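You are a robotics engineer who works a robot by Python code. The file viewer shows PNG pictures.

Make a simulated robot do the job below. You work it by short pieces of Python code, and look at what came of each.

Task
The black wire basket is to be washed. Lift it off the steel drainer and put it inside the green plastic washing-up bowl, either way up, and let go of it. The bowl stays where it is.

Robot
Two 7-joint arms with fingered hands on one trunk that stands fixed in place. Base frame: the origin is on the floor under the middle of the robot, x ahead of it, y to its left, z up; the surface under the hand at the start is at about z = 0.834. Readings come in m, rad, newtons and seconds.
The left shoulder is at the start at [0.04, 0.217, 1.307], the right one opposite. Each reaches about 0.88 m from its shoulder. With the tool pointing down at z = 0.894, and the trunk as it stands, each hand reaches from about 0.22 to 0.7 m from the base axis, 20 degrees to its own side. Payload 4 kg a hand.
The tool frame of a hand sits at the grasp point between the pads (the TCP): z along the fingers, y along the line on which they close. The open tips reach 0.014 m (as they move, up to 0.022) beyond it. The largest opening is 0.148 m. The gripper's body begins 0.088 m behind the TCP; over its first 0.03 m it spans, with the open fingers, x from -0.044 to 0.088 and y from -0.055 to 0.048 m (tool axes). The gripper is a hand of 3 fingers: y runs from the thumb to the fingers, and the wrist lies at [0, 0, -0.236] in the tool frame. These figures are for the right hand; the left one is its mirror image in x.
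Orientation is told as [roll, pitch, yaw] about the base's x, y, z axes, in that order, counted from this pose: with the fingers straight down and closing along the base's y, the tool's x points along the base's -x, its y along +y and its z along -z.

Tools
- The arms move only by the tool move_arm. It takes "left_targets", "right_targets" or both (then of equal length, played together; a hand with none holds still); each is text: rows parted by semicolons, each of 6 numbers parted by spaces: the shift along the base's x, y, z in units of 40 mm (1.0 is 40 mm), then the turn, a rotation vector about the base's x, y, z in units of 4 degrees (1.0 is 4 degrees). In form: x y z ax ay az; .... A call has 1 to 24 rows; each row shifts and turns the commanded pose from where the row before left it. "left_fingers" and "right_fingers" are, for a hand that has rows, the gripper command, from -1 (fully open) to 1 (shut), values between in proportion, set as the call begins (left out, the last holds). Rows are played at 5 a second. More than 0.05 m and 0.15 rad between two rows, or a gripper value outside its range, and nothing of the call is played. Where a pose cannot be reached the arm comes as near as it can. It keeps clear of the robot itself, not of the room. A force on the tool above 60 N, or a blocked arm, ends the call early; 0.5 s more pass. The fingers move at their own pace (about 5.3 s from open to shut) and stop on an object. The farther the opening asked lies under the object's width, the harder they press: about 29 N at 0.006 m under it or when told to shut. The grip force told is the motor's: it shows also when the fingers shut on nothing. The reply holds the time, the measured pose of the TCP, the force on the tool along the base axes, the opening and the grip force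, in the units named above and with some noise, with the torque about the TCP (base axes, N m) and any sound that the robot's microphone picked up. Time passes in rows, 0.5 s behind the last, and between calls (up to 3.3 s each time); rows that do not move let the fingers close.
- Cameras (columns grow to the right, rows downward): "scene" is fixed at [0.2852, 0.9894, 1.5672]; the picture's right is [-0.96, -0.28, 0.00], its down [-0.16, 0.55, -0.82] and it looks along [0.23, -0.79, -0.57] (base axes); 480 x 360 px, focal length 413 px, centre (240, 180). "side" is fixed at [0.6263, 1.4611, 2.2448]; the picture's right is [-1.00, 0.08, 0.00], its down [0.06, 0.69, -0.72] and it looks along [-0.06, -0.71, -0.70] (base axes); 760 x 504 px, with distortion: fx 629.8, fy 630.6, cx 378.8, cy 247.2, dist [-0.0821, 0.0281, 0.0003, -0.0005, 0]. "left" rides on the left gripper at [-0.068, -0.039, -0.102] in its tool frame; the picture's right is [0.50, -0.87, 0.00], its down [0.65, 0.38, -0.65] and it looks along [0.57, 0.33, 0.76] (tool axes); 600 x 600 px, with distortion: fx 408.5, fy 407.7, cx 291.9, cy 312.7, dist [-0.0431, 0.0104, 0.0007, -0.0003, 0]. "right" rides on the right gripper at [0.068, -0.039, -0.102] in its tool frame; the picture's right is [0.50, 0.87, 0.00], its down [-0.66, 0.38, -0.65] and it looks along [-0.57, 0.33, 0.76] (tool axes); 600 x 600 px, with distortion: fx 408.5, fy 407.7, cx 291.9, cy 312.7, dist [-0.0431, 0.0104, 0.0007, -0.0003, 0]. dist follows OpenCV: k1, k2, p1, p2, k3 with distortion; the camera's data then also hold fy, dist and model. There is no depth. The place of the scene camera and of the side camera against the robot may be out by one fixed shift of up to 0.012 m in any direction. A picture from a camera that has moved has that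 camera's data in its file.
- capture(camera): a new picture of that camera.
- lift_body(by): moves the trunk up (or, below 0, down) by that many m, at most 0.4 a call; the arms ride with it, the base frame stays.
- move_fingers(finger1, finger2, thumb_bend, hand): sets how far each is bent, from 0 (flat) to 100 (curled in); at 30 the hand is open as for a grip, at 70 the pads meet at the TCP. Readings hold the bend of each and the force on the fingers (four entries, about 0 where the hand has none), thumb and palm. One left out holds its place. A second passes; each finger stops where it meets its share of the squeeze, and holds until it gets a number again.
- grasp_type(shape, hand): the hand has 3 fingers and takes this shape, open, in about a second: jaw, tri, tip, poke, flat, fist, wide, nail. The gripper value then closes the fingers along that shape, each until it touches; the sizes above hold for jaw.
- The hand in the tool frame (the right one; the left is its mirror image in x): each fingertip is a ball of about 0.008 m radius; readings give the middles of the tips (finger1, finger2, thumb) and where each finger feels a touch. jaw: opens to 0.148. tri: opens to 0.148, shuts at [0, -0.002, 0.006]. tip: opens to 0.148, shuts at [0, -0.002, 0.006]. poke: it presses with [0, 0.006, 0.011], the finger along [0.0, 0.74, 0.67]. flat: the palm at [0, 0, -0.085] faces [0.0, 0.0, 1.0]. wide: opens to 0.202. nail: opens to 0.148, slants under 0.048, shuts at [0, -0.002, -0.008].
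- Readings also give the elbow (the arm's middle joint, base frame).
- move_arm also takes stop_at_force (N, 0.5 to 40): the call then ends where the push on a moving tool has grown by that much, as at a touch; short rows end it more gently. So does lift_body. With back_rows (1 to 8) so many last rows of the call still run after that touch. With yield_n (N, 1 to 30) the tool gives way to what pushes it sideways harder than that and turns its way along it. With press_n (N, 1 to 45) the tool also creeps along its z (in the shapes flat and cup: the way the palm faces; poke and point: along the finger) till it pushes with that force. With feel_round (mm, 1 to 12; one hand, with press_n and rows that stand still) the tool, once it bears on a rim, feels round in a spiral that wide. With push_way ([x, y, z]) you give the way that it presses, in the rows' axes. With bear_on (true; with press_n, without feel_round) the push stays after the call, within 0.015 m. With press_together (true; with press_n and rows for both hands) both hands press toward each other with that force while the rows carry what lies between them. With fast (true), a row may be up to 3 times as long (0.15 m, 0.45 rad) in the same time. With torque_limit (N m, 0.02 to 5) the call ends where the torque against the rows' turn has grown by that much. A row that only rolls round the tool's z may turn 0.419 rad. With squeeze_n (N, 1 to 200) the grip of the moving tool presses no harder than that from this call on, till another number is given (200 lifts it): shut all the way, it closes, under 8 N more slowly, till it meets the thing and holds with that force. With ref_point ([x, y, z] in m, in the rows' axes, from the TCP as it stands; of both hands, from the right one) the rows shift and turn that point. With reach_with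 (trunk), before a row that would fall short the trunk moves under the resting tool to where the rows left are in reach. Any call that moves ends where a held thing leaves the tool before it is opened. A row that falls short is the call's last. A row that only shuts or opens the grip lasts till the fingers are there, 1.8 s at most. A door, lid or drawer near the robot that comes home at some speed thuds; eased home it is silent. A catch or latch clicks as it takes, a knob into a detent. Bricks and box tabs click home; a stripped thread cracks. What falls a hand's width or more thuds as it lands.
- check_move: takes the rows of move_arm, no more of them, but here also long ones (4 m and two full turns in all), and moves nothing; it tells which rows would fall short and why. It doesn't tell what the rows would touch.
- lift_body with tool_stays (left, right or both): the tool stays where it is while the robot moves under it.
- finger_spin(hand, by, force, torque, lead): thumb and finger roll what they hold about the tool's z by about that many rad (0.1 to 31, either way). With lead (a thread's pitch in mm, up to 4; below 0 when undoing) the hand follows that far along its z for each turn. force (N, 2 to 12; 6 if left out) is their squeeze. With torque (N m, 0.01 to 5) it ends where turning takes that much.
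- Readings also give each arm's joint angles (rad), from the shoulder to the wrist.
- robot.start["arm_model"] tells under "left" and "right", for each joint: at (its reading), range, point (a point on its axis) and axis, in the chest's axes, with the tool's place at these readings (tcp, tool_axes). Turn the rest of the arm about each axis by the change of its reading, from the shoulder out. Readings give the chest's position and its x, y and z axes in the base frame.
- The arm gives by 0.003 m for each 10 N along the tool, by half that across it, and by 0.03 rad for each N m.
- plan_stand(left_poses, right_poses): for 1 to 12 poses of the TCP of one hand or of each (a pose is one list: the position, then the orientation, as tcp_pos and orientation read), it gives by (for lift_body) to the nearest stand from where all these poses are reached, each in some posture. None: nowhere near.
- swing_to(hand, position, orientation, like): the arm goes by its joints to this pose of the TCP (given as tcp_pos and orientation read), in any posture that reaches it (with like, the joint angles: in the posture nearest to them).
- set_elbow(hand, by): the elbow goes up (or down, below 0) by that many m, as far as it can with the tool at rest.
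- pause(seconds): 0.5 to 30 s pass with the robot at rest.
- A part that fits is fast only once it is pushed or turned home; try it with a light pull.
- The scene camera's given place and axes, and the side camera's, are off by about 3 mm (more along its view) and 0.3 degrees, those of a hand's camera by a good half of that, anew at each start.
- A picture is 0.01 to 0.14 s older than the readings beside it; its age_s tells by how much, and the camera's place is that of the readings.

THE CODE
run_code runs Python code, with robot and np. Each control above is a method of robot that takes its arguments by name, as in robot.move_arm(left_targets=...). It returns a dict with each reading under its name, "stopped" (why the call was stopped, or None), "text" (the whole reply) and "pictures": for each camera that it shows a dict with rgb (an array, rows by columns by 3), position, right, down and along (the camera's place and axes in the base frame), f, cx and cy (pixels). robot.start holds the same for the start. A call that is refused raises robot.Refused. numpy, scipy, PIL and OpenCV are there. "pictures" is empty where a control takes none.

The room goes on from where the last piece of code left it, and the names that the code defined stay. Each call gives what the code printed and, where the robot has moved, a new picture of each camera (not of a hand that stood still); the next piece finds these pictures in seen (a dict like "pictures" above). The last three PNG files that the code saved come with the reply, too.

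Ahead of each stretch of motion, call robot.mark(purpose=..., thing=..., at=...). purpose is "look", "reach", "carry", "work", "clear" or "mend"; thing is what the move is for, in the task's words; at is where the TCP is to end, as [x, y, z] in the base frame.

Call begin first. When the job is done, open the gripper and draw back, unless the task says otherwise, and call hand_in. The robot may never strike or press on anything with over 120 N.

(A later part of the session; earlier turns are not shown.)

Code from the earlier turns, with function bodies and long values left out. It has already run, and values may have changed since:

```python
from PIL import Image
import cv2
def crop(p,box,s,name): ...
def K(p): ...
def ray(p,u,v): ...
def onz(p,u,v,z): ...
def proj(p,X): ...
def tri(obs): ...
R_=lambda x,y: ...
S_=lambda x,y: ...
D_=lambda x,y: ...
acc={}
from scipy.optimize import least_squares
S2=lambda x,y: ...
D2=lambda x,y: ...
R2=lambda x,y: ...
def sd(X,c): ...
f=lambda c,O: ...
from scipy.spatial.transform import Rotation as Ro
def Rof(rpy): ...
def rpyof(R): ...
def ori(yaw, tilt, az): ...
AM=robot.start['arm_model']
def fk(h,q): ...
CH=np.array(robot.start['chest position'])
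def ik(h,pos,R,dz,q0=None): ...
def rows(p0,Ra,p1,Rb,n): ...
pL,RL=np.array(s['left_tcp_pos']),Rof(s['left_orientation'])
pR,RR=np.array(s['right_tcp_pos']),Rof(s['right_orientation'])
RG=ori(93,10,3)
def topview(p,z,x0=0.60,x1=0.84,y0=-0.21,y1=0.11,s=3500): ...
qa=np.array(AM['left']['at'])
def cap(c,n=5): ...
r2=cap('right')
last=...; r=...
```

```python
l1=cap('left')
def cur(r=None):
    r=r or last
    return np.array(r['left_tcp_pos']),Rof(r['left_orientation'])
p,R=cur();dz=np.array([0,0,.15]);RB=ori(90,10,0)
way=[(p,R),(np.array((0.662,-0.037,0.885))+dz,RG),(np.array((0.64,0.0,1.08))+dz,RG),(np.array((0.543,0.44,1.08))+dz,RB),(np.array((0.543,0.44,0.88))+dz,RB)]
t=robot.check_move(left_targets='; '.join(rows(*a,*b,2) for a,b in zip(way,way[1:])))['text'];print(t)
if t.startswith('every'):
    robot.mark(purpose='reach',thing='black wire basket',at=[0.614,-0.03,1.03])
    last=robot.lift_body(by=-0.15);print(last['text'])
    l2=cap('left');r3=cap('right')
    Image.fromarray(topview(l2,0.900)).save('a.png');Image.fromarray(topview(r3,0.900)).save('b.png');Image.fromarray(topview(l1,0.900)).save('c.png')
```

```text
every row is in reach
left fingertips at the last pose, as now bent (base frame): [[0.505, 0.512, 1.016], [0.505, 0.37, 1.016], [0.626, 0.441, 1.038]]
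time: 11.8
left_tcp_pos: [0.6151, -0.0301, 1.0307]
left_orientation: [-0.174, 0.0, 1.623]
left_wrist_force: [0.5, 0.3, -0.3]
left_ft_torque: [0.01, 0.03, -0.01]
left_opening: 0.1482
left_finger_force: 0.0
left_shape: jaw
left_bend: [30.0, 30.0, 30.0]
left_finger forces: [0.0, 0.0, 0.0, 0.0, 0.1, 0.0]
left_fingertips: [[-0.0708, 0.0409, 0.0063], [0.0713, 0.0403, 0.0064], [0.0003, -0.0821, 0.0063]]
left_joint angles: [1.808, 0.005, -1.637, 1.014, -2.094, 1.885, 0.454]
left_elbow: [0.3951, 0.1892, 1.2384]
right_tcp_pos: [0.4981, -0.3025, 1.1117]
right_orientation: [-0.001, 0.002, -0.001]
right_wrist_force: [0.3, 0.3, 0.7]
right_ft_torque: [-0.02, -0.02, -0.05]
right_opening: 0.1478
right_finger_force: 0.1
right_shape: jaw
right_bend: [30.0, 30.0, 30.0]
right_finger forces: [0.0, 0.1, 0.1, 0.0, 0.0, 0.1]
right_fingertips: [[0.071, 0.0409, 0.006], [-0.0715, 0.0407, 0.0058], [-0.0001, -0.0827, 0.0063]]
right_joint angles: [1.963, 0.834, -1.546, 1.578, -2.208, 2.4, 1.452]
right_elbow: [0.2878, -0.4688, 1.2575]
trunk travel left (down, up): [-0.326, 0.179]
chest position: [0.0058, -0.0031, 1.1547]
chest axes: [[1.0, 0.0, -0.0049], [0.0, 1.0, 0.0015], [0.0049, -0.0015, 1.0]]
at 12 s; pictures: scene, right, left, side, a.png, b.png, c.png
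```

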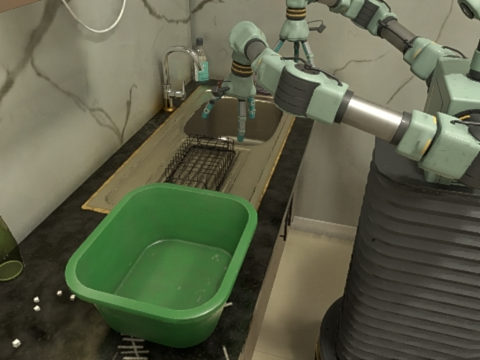

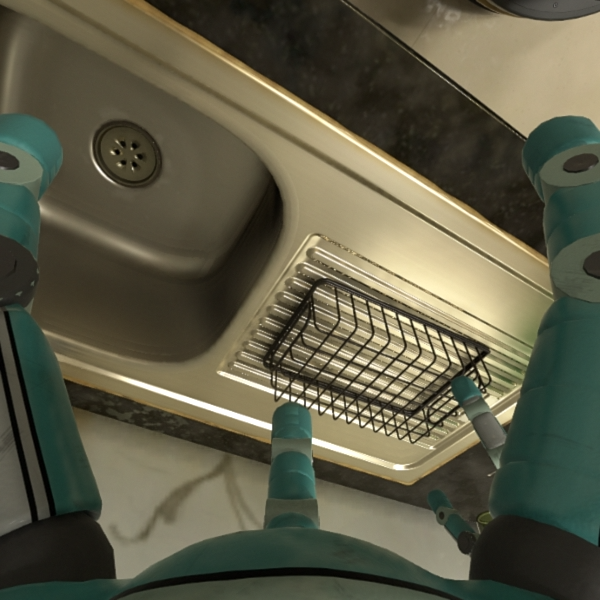

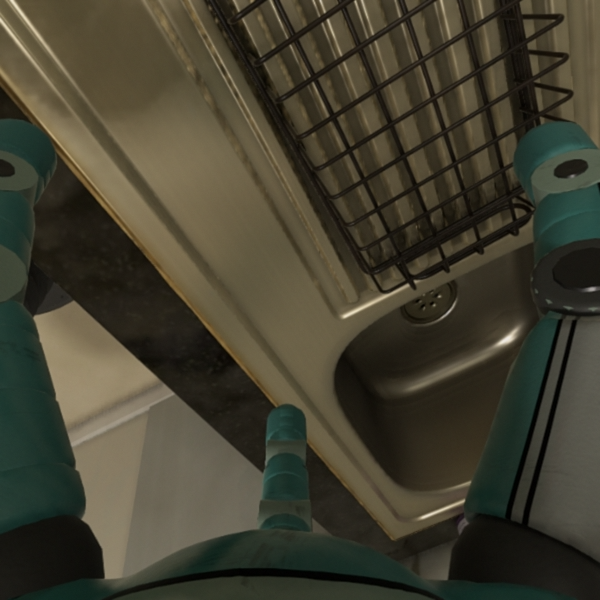

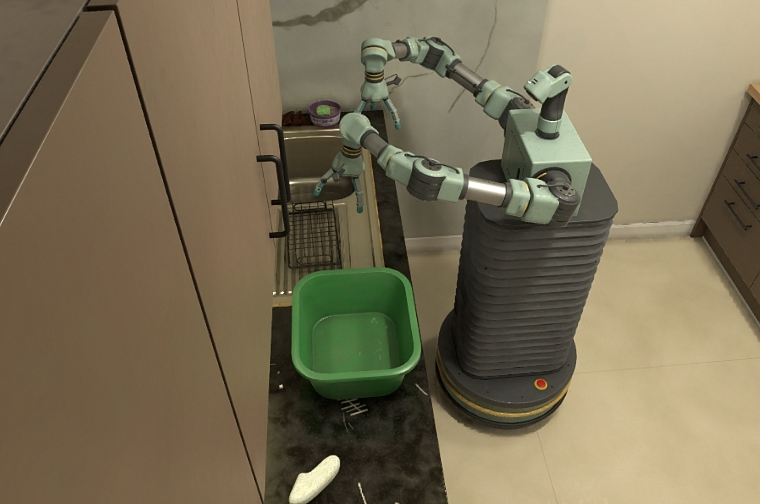

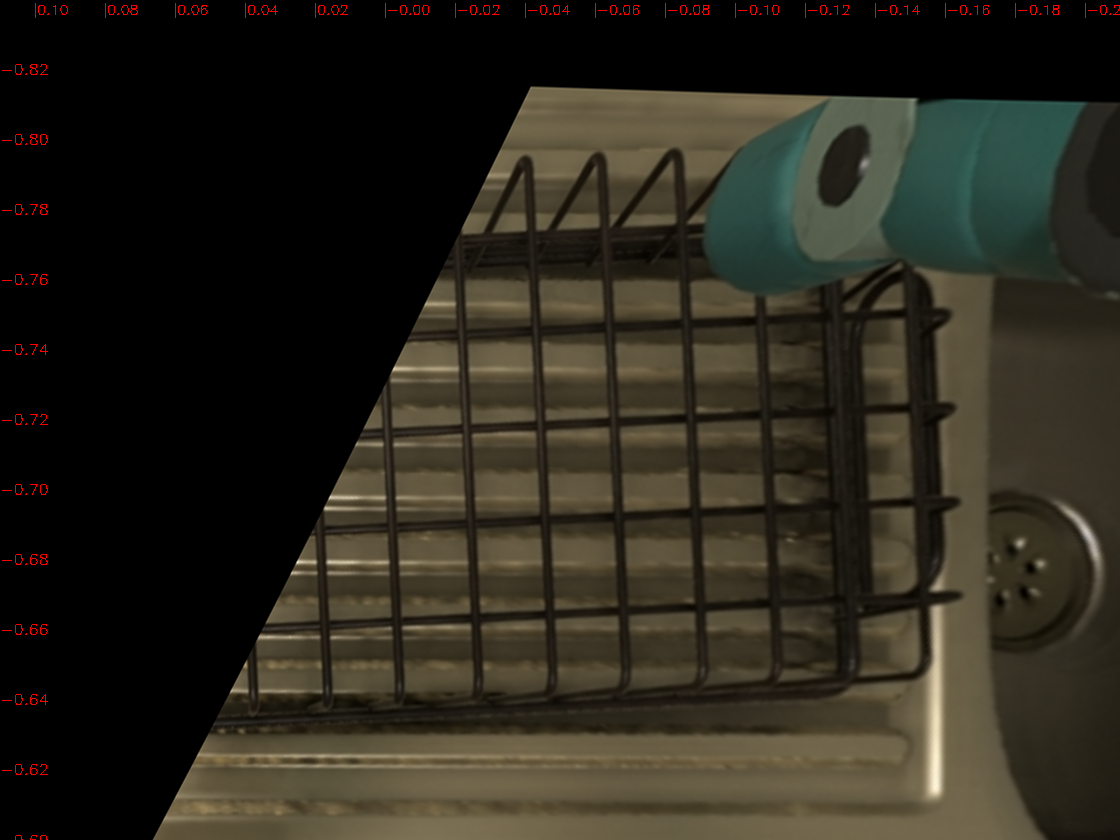

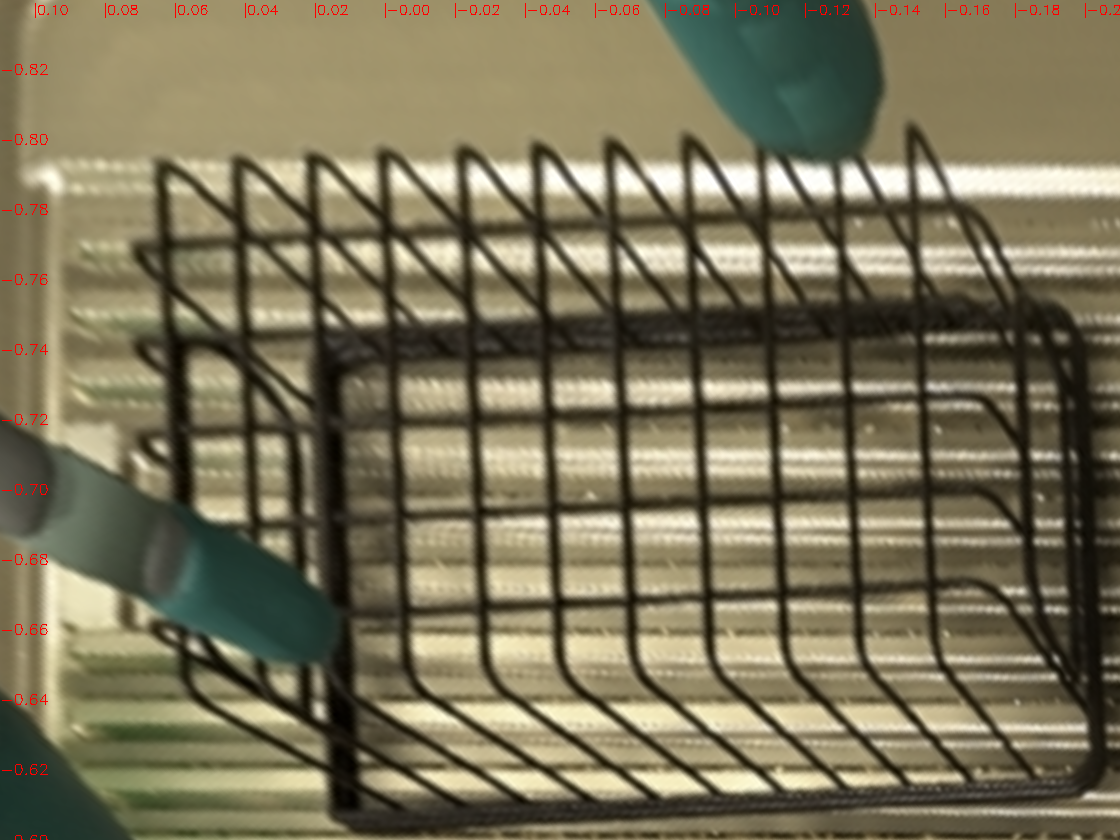

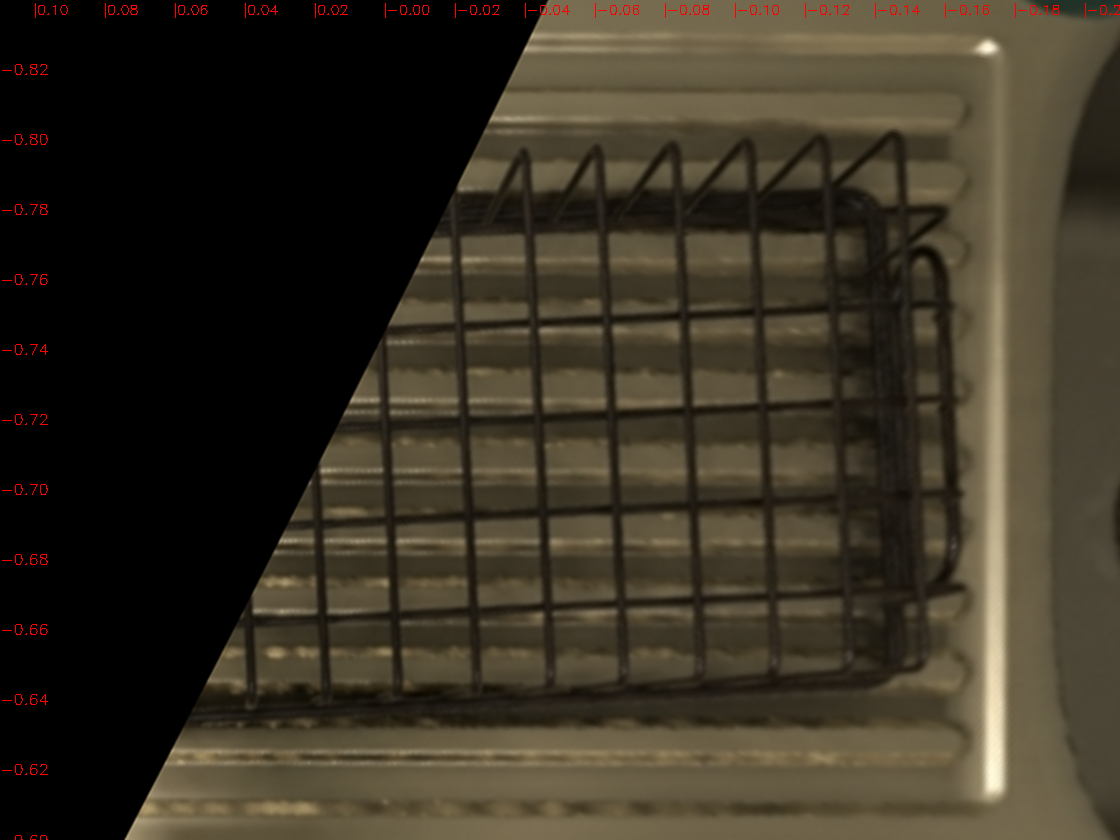

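```python
from scipy.ndimage import map_coordinates,gaussian_filter
from scipy.optimize import minimize
def model(pu=0.0275,pv=0.0215,w=0.0775):
    L=[]
    for j in range(-5,6):
        L+= [(u,j*pv,0) for u in np.linspace(-w+.006,w-.006,50)]
        for sgn in(-1,1): L+=[(sgn*w,j*pv,z) for z in np.linspace(-.007,-.055,16)]
    for i in range(-2,3): L+=[(i*pu,v,-0.0024) for v in np.linspace(-.115,.115,70)]
    return np.array(L)
def place(M,c): return Ro.from_euler('z',c[3]).apply(M)+c[:3]
def dark(p,s):
    g=np.log(p['rgb'].astype(float).mean(2)+15);return gaussian_filter(g,s)-gaussian_filter(g,s*4)
def fit(ps,c0,free=False,s=1.3):
    G=[dark(p,s) for p in ps]
    def cost(x):
        c=c0+x[:4]*[1e-3,1e-3,1e-3,1e-2];M=model(*(np.array(DIM)+x[4:]*2e-4)) if free else model(*DIM)
        X=place(M,c);return sum(map_coordinates(g,proj(p,X)[:,::-1].T,order=1).mean() for p,g in zip(ps,G))
    n=7 if free else 4
    r=minimize(cost,np.zeros(n),method='Nelder-Mead',options=dict(initial_simplex=np.vstack([np.zeros(n),np.eye(n)]),xatol=.02,fatol=1e-5,maxiter=1500))
    return c0+r.x[:4]*[1e-3,1e-3,1e-3,1e-2],(np.array(DIM)+r.x[4:]*2e-4 if free else None),r.fun
DIM=(0.0275,0.0215,0.0775)
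c0=np.array([0.720,-0.045,0.900,0.049])
a=fit([acc['right'],r2,r3],c0+[.002,0,0,0],True);print(a)
b=fit([l1,l2],c0,True);print(b)
DIM=tuple((a[1]+b[1])/2)
for q in (l1,l2,r3): print(fit([q],c0))
B=fit([l2],c0)[0]
cell=place(np.array([-DIM[0]/2,DIM[1]/2,0]),B)
pre=cell+[0,0,0.024]-RG@np.array([0,-0.05,0.013]);print(cell,pre)
```

```text
(array([ 0.7228, -0.0466,  0.9001,  0.0482]), array([0.0273, 0.0215, 0.0773]), np.float64(-0.6709739068057954))
(array([ 0.7206, -0.0449,  0.8979,  0.0459]), array([0.0276, 0.0216, 0.0788]), np.float64(-0.2578300882951774))
(array([ 0.7212, -0.044 ,  0.8991,  0.0482]), None, np.float64(-0.1389776262720411))
(array([ 0.7199, -0.0449,  0.8988,  0.0459]), None, np.float64(-0.14685404725551998))
(array([ 0.7257, -0.0446,  0.8975,  0.0494]), None, np.float64(-0.274577104284473))
[ 0.7057 -0.0348  0.8988] [ 0.6543 -0.0375  0.9269]
at 12 s; pictures: none, as the robot has not moved
```

```python
def path(pts,Rs):
    out=[]
    for a,b,Ra,Rb in zip(pts,pts[1:],Rs,Rs[1:]): out.append(rows(np.array(a),Ra,b,Rb,1))
    return '; '.join(out)
def ease(p0,Ra,p1,Rb,n):
    u=(1-np.cos(np.linspace(0,np.pi,n+1)))/2;w=Ro.from_matrix(Rb@Ra.T).as_rotvec()
    return path([p0+(np.array(p1)-p0)*t for t in u],[Ro.from_rotvec(w*t).as_matrix()@Ra for t in u])
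RG=ori(92.7,10,2.7)
p,R=cur()
robot.mark(purpose='reach',thing='black wire basket',at=[float(v) for v in pre])
last=robot.move_arm(left_targets=ease(p,R,pre,RG,12),left_fingers=-0.135);print(last['text'])
l3=cap('left');r4=cap('right')
crop(l3,(150,60,550,400),2.5,'a.png');crop(r4,(300,280,500,480),5,'b.png')
print(fit([l3],B,s=2.5))
```

```text
time: 14.8
left_tcp_pos: [0.6537, -0.0367, 0.9241]
left_orientation: [-0.172, -0.001, 1.623]
left_wrist_force: [0.0, 0.1, 0.3]
left_ft_torque: [0.01, 0.03, 0.0]
left_opening: 0.0836
left_finger_force: 0.1
left_shape: jaw
left_bend: [47.0, 48.0, 47.0]
left_finger forces: [0.0, 0.0, 0.1, 0.1, 0.0, 0.0]
left_fingertips: [[-0.0432, 0.0249, 0.0062], [0.0426, 0.0253, 0.005], [-0.0001, -0.0493, 0.0054]]
left_joint angles: [1.614, -0.103, -1.672, 0.74, -2.121, 1.705, 0.382]
left_elbow: [0.3994, 0.1497, 1.1694]
right_tcp_pos: [0.4983, -0.3023, 1.1113]
right_orientation: [-0.001, 0.002, 0.0]
right_wrist_force: [-0.4, -0.4, 1.1]
right_ft_torque: [-0.01, -0.01, 0.0]
right_opening: 0.1478
right_finger_force: 0.0
right_shape: jaw
right_bend: [30.0, 30.0, 30.0]
right_finger forces: [0.1, 0.1, 0.0, 0.0, 0.1, 0.0]
right_fingertips: [[0.071, 0.0409, 0.006], [-0.0715, 0.0407, 0.0058], [-0.0001, -0.0827, 0.0063]]
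right_joint angles: [1.96, 0.834, -1.545, 1.581, -2.208, 2.396, 1.456]
right_elbow: [0.2846, -0.4641, 1.2581]
left joints allow a turn about the tool's z of: [3.316, -2.793]
trunk travel left (down, up): [-0.326, 0.179]
chest position: [0.0061, -0.0032, 1.1548]
chest axes: [[1.0, 0.0, -0.0051], [0.0, 1.0, 0.0016], [0.0051, -0.0016, 1.0]]
(array([ 0.7224, -0.0475,  0.898 ,  0.0505]), None, np.float64(-0.143434606312119))
at 15 s; pictures: scene, left, side, a.png, b.png
```

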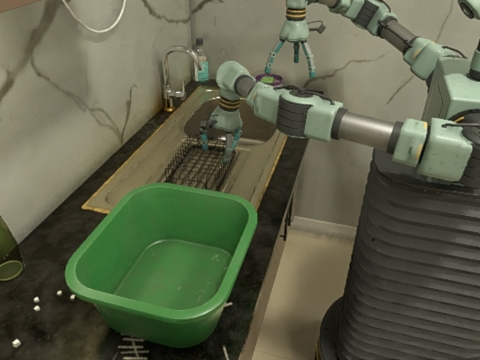

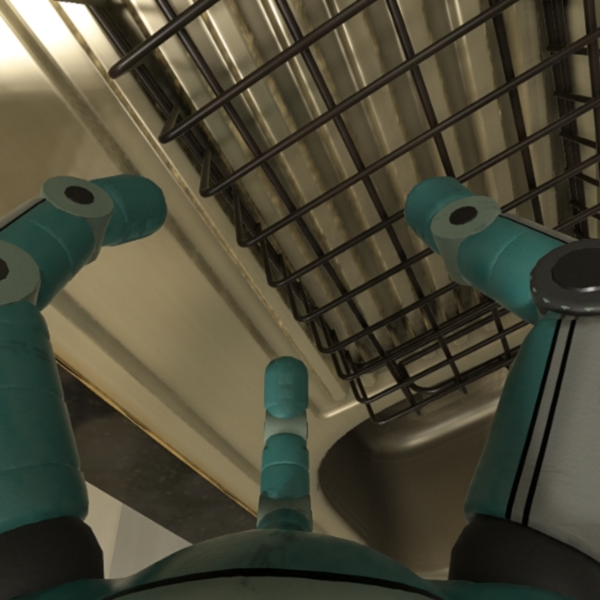

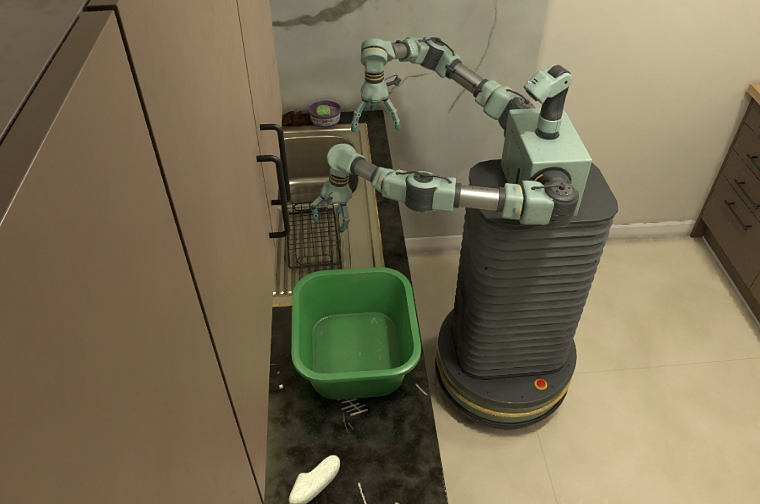

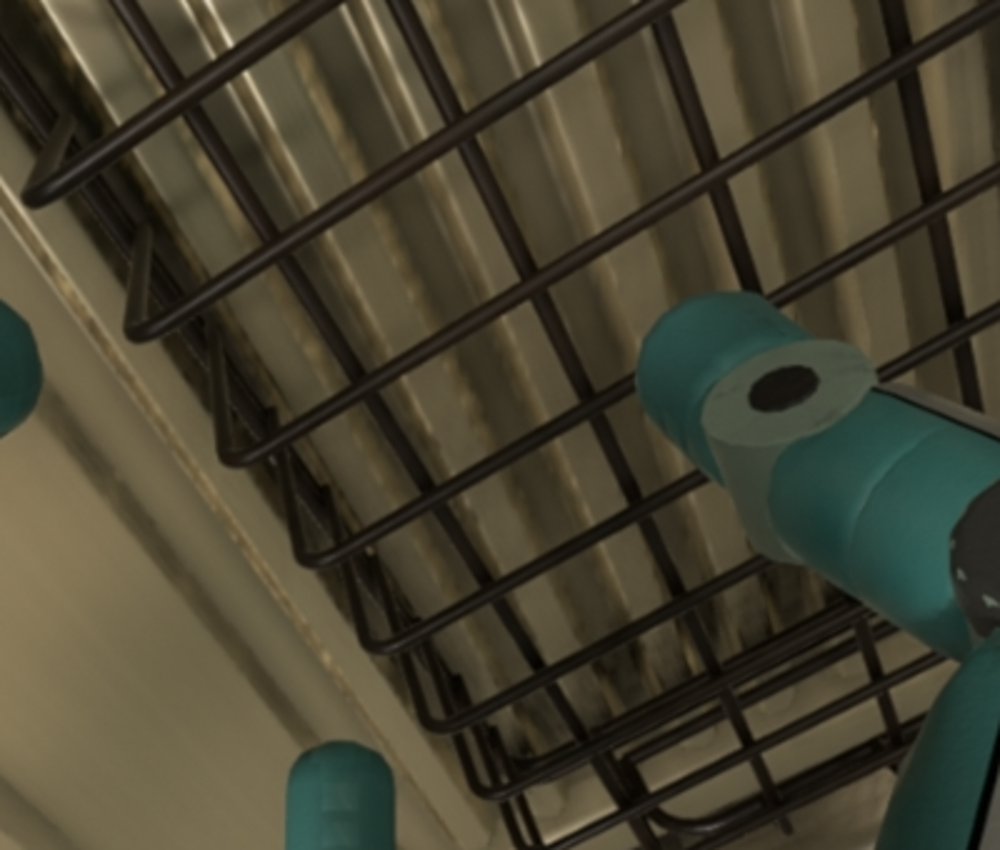

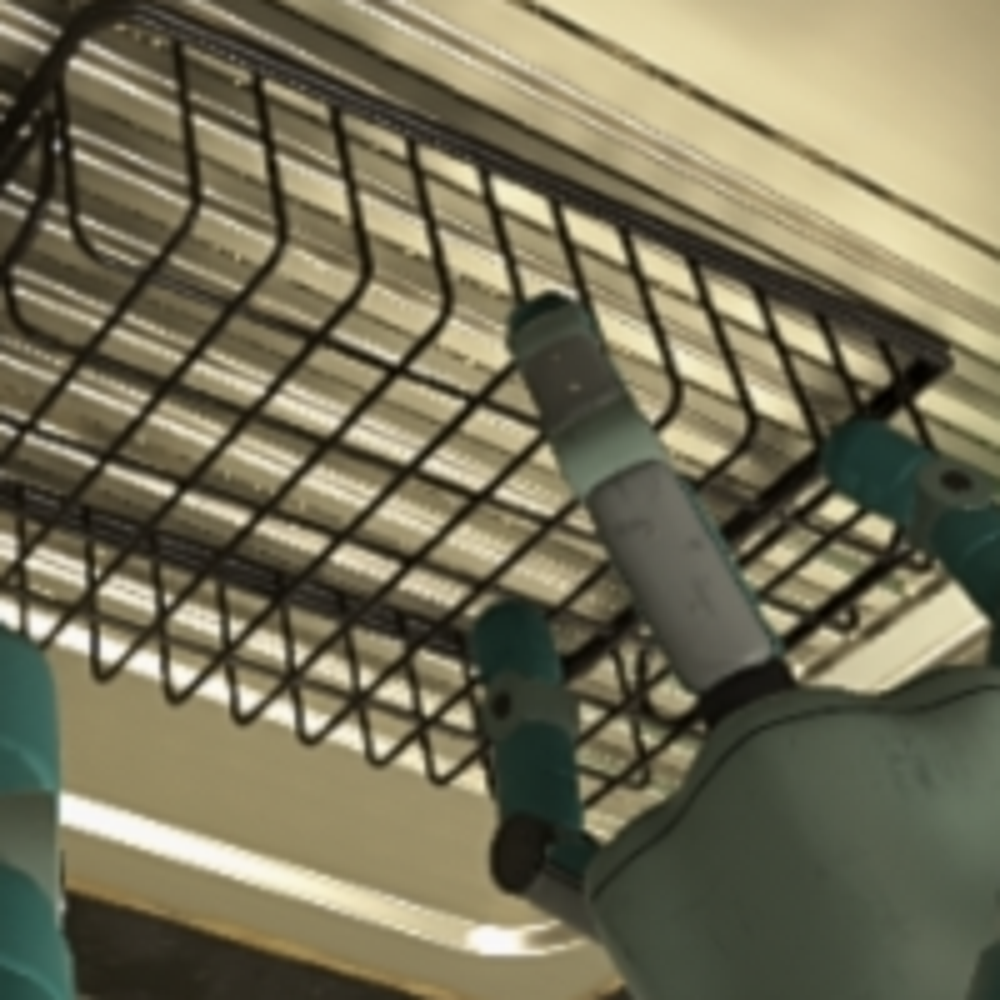

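```python
def incam(p,X): 
    X=np.atleast_2d(X)-p['position'];return np.stack([X@p['right'],X@p['down'],X@p['along']],1)
def snap(n=5):
    rs=[robot.capture(camera='left') for i in range(n)];return rs
rs=snap(3);print(rs[0]['text']);print([r['pictures']['left']['position'] for r in rs])
lp=last['pictures']['left'] if 'left' in last['pictures'] else l3
p,R=cur();print('cam in tool',R.T@(lp['position']-p),R.T@(l3['position']-p),R.T@lp['along'],R.T@l3['along'])
B3=fit([l3],B,s=2.5)[0]
tips=p+np.array(last['left_fingertips'])@R.T
def overlay(q,c,tips,name,s=2):
    im=cv2.resize(q['rgb'],None,fx=s,fy=s,interpolation=cv2.INTER_CUBIC);im=np.clip(im*1.5,0,255).astype(np.uint8)
    X=place(model(*DIM),c);C=incam(q,X);ok=(C[:,2]>0.03)&(np.abs(C[:,:2]).max(1)<C[:,2])
    for u,v in proj(q,X[ok]): cv2.circle(im,(int((u+.5)*s),int((v+.5)*s)),1,(255,0,0),-1)
    for t in tips:
        d=t-q['position'];a=np.cross(d,[0,0,1]);a/=np.linalg.norm(a);b=np.cross(d,a);b/=np.linalg.norm(b)
        for u,v in proj(q,np.array([t+0.008*(a*np.cos(k)+b*np.sin(k)) for k in np.linspace(0,6.28,50)])): cv2.circle(im,(int((u+.5)*s),int((v+.5)*s)),1,(255,255,0),-1)
    Image.fromarray(im).save(name)
overlay(l3,B3,tips,'a.png')
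print('tips in basket frame',Ro.from_euler('z',-B3[3]).apply(tips-B3[:3]))
B4=fit([r4],B+[.004,0,0,0])[0];print(B4)
overlay(r4,B4,tips,'b.png',4);Image.open('b.png').crop((1000,1050,2100,1900)).save('b.png')
```

```text
taken
[array([0.6728, 0.0308, 1.034 ]), array([0.6728, 0.0308, 1.034 ]), array([0.6728, 0.0308, 1.034 ])]
cam in tool [-0.0665 -0.0411 -0.1043] [-0.0665 -0.0411 -0.1043] [0.5662 0.325  0.7575] [0.5662 0.325  0.7575]
tips in basket frame [[-0.0916  0.0574  0.0157]
 [-0.0921 -0.0284  0.0168]
 [-0.0186  0.0144  0.0292]]
[ 0.7244 -0.0448  0.8999  0.05  ]
at 15 s; pictures: a.png, b.png
```

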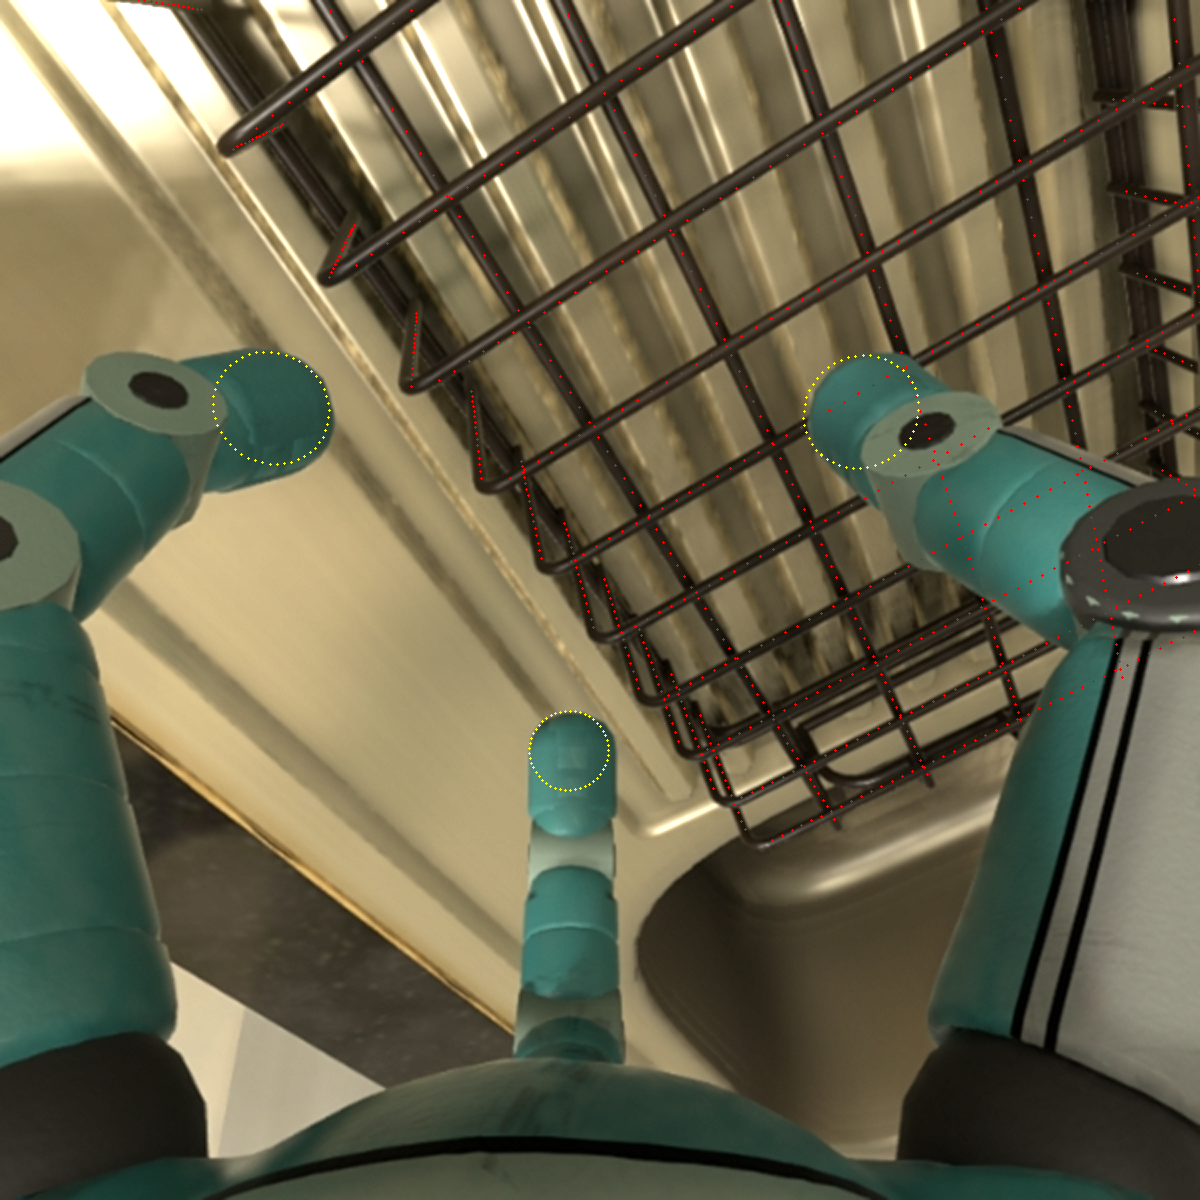

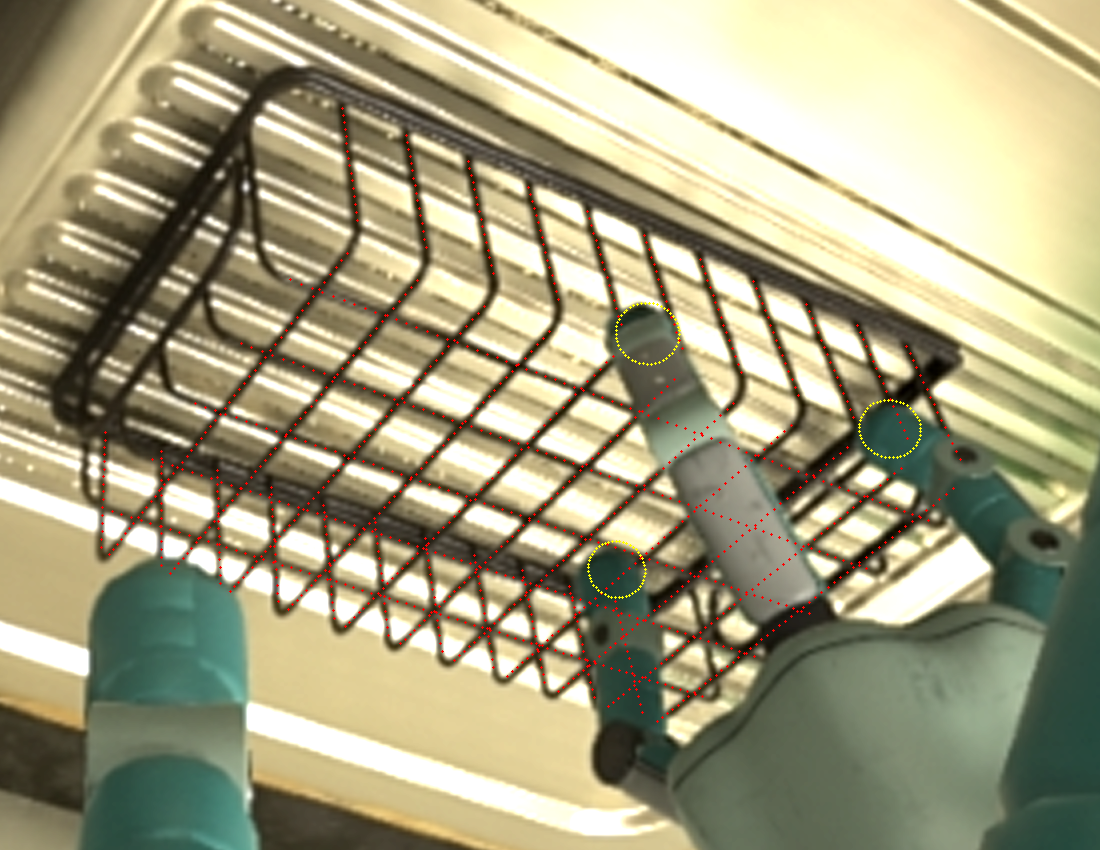

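```python
def wirepts(q,c,s):
    # centre-line measurements across the wires
    g=gaussian_filter(q['rgb'].astype(float).mean(2),0.6);pu,pv,w=DIM;out=[]
    S=[((u,j*pv,0),(1,0,0)) for j in range(-5,6) for i in range(-3,3) for u in (i+.5)*pu+np.array([-.004,0,.004]) if abs(u)<.069]
    S+=[((i*pu,(j+.5)*pv,-.0024),(0,1,0)) for i in range(-2,3) for j in range(-5,5)]
    S+=[((sg*w,j*pv,z),(0,0,1)) for sg in(-1,1) for j in range(-5,6) for z in (-.015,-.025,-.035,-.045)]
    for X,d in S:
        X=np.array(X);W=place(np.array([X,X+np.array(d)*.001]),c);C=incam(q,W)[0]
        if C[2]<.03 or abs(C[:2]).max()>C[2]: continue
        a,b=proj(q,W);t=(b-a)/np.linalg.norm(b-a);n=np.array([-t[1],t[0]]);hw=.0012*408/C[2]
        if a.min()<12 or a.max()>588: continue
        k=np.linspace(-1,1,61)*(hw+3);uv=a+k[:,None]*n
        col=q['rgb'][uv[:,1].astype(int),uv[:,0].astype(int)].astype(int)
        if (col[:,1]-col[:,0]).max()>4: continue
        pr=map_coordinates(g,uv[:,::-1].T,order=1);m=pr.argmin();l,r_=pr[:m+1].max(),pr[m:].max()
        if min(pr[0],pr[-1])<pr[m]*1.8+5: continue
        th=(min(l,r_)+pr[m])/2;idx=np.where(pr<th)[0]
        out.append((X,a+n*(k[idx[0]]+k[idx[-1]])/2,n))
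    return out
def camfit(q,c):
    M=wirepts(q,c,1);X=np.array([m[0] for m in M]);U=np.array([m[1] for m in M]);N=np.array([m[2] for m in M])
    Z=Ro.from_euler('z',-c[3])
    def mk(x):
        d=dict(q);Q=Ro.from_rotvec(x[3:])*Z
        d['position']=Q.apply(q['position']-c[:3])+x[:3]
        for k in['right','down','along']: d[k]=Q.apply(q[k])
        return d
    r=least_squares(lambda x:np.r_[((proj(mk(x),X)-U)*N).sum(1),x[3:5]*50],np.zeros(6),loss='soft_l1',f_scale=.3,x_scale=1e-3)
    print(len(M),r.x,np.median(abs(r.fun)));return mk(r.x)
cl=camfit(l3,B3);cr=camfit(r4,B4)
TB=Ro.from_euler('z',-B3[3]).apply(tips-B3[:3])
def tipsheet(cams,TB,name):
    tiles=[]
    for q in cams:
        row=[]
        for t in TB:
            c=proj(q,t)[0];h=.016*408/incam(q,t)[0,2];s=200/h
            A=np.array([[s,0,200-s*c[0]],[0,s,200-s*c[1]]])
            im=np.clip(cv2.warpAffine(q['rgb'],A,(400,400),flags=cv2.INTER_CUBIC)*1.7,0,255).astype(np.uint8)
            d=t-q['position'];a=np.cross(d,[0,0,1]);a/=np.linalg.norm(a);b=np.cross(d,a);b/=np.linalg.norm(b)
            for u in proj(q,np.array([t+0.0085*(a*np.cos(k)+b*np.sin(k)) for k in np.linspace(0,6.28,50)])): cv2.circle(im,tuple(int(v) for v in A@np.r_[u,1]),1,(255,0,0),-1)
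            row.append(im)
        tiles.append(np.hstack(row))
    Image.fromarray(np.vstack(tiles)).save(name)
tipsheet([cl,cr],TB,'a.png');print(TB)
for q in (cl,cr): print(q['right'],q['down'],q['position'])
```

```text
72 [ 0.0002 -0.0003 -0.0011 -0.001   0.0032  0.0004] 0.289499899665305
148 [ 0.      0.0001 -0.0003  0.0014 -0.0002 -0.0011] 0.23671071519271858
[[-0.0916  0.0574  0.0157]
 [-0.0921 -0.0284  0.0168]
 [-0.0186  0.0144  0.0292]]
[ 0.8549 -0.4976  0.147 ] [-0.482  -0.6568  0.5799] [-0.045   0.0806  0.135 ]
[-0.4538  0.8911  0.0039] [0.675  0.341  0.6543] [-0.3082 -0.2815  0.3137]
at 15 s; pictures: a.png
```

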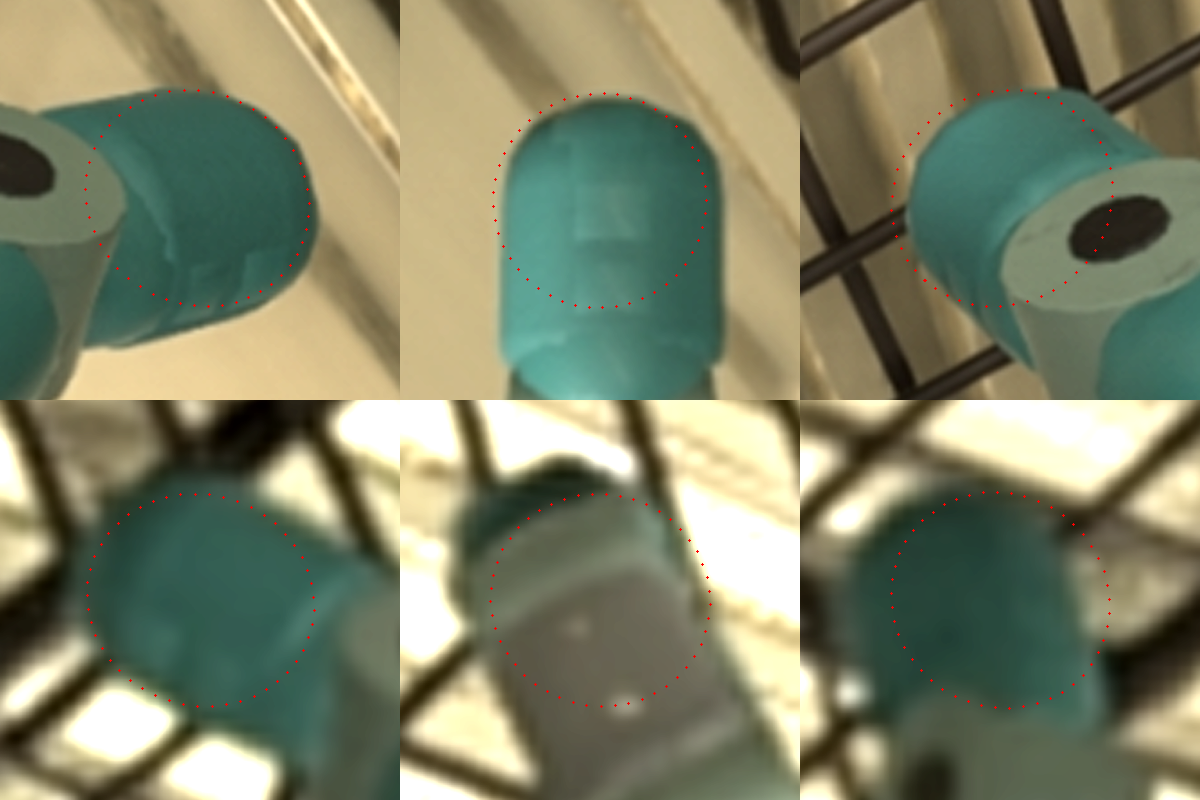

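```python
offs=[[(5,9),(11,6),(14,2)],[(-15,-20),(-35,-25),(-42,-3)]]
T2=[]
for i,t in enumerate(TB):
    obs=[]
    for q,o in zip((cl,cr),offs):
        c=proj(q,t)[0];s=200/(.016*408/incam(q,t)[0,2]);obs.append((q,*(c+np.array(o[i])/s)))
    X,e=tri(obs);print(X,e);T2.append(X)
T2=np.array(T2);sh=(T2-TB).mean(0);print(sh,TB+sh)
# thumb's joints, from their side discs
for uv in [(463,215),(585,269)]:
    o,r=ray(cl,*uv);print(o+r*((TB+sh)[2,1]+0.008-o[1])/r[1])
```

```text
[-0.0922  0.0562  0.0144] [array([0.8, 0. ]), array([ 0.2, -0.1])]
[-0.0922 -0.0312  0.0151] [array([0.6, 0. ]), array([ 0.2, -0.2])]
[-0.0168  0.0124  0.0278] [array([1.9, 0.1]), array([ 0.3, -0.4])]
[ 0.0004 -0.002  -0.0015] [[-0.0913  0.0554  0.0143]
 [-0.0917 -0.0304  0.0153]
 [-0.0182  0.0124  0.0277]]
[-0.0171  0.0204  0.0493]
[-0.0108  0.0204  0.0819]
at 15 s; pictures: none, as the robot has not moved
```

```python
d=Ro.from_euler('z',B3[3]).apply([0.003,-0.0017,-0.040])
p,R=cur();pts=[p+np.array([d[0]*a,d[1]*a,d[2]*b]) for a,b in [(0,0),(.6,.15),(1,.3),(1,.5),(1,.7),(1,.87),(1,1)]]
robot.mark(purpose='reach',thing='black wire basket',at=[float(v) for v in p+d])
last=robot.move_arm(left_targets=path(pts,[R]*len(pts)),stop_at_force=6);print(last['stopped']);print('\n'.join(l for l in last['text'].split('\n') if not l.startswith('right')))
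l4=cap('left');r5=cap('right');crop(r5,(270,260,470,460),5,'b.png')
```

```text
None
time: 16.9
left_tcp_pos: [0.6582, -0.0386, 0.8863]
left_orientation: [-0.172, -0.001, 1.621]
left_wrist_force: [0.2, 0.5, -0.3]
left_ft_torque: [-0.01, 0.01, 0.0]
left_opening: 0.0836
left_finger_force: 0.0
left_shape: jaw
left_bend: [47.0, 48.0, 47.0]
left_finger forces: [0.0, 0.0, 0.0, 0.0, 0.0, 0.1]
left_fingertips: [[-0.0432, 0.0249, 0.0062], [0.0426, 0.0253, 0.005], [-0.0001, -0.0493, 0.0054]]
left_joint angles: [1.546, -0.126, -1.681, 0.686, -2.131, 1.637, 0.389]
left_elbow: [0.3984, 0.1396, 1.1418]
left joints allow a turn about the tool's z of: [3.316, -2.793]
trunk travel left (down, up): [-0.326, 0.179]
chest position: [0.0062, -0.0033, 1.1548]
chest axes: [[1.0, 0.0, -0.0052], [0.0, 1.0, 0.0017], [0.0052, -0.0017, 1.0]]
at 17 s; pictures: scene, left, side, b.png
```

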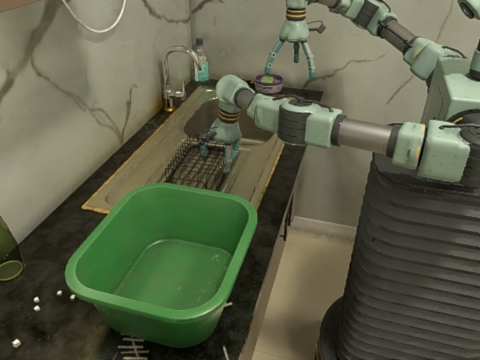

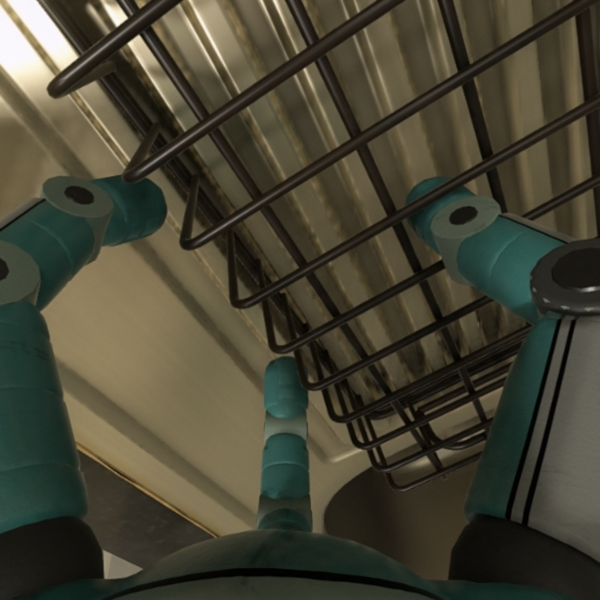

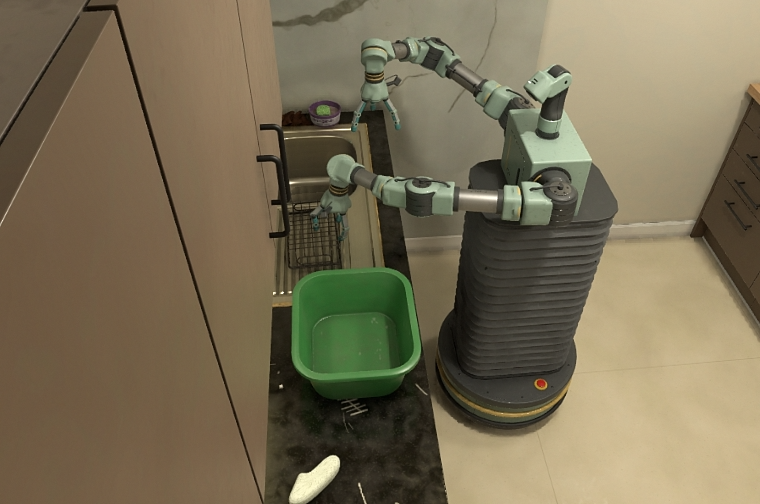

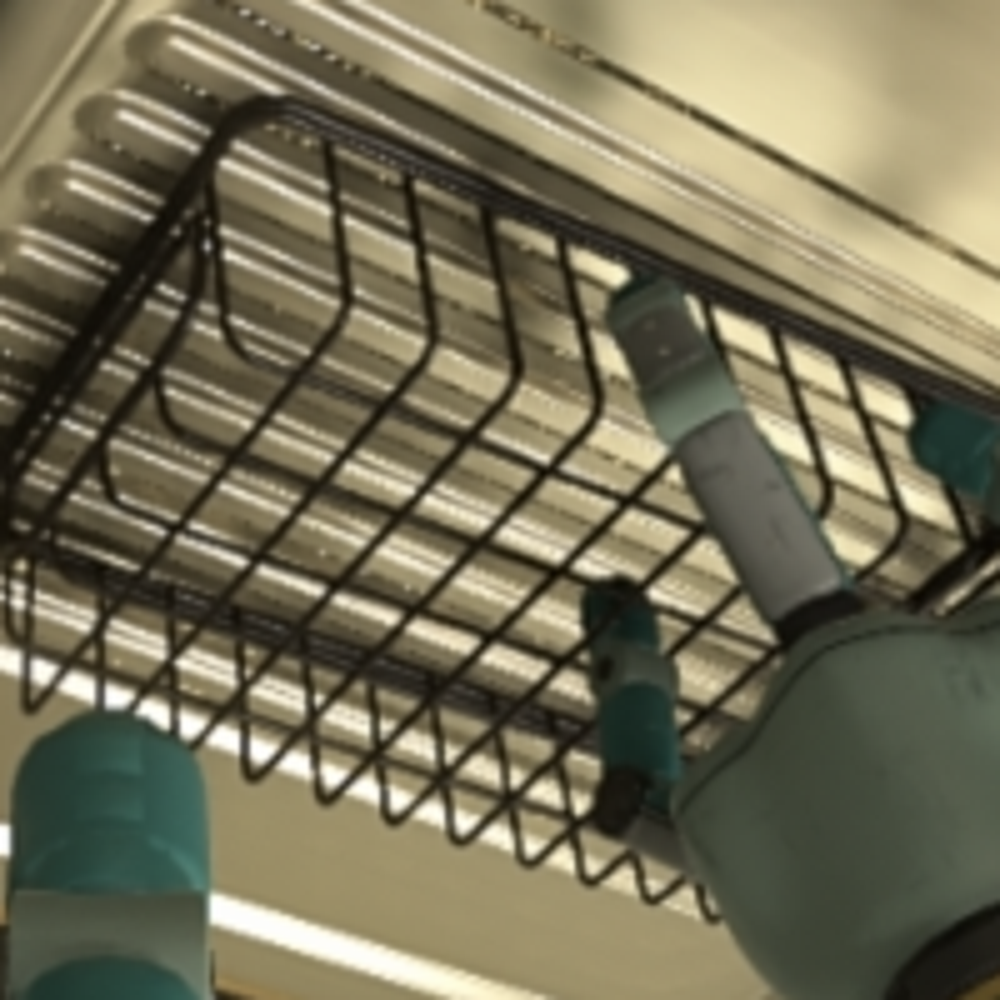

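```python
def show(r): print(r['stopped']);print('\n'.join(l for l in r['text'].split('\n') if not l.startswith(('right','chest','trunk'))))
p,R=cur()
robot.mark(purpose='reach',thing='black wire basket',at=[float(v) for v in p])
Z='0 0 0 0 0 0'
last=robot.move_arm(left_targets='; '.join([Z]*3),left_fingers=0.35,squeeze_n=20);show(last)
l5=cap('left');r6=cap('right');crop(r6,(290,260,490,460),5,'b.png')
```

```text
None
time: 19.7
left_tcp_pos: [0.6574, -0.039, 0.8866]
left_orientation: [-0.172, -0.005, 1.622]
left_wrist_force: [1.1, -1.1, 1.4]
left_mean force: [0.01, -0.26, 0.09]
left_ft_torque: [0.1, 0.05, 0.03]
left_opening: 0.0304
left_finger_force: 1.0
left_shape: jaw
left_bend: [66.0, 66.0, 61.0]
left_finger forces: [6.0, 5.4, 0.0, 0.1, 2.5, 0.0]
left_fingertips: [[-0.0134, 0.0097, 0.0036], [0.0147, 0.01, 0.0039], [0.0005, -0.0234, 0.0051]]
left_touch: [[-0.0418, 0.0207, -0.0185], [0.0358, 0.0175, -0.0159], [0.0018, -0.0248, -0.0063]]
left_joint angles: [1.55, -0.124, -1.682, 0.691, -2.133, 1.642, 0.389]
left_elbow: [0.4006, 0.141, 1.1455]
left joints allow a turn about the tool's z of: [3.316, -2.793]
at 20 s; pictures: scene, left, side, b.png
```

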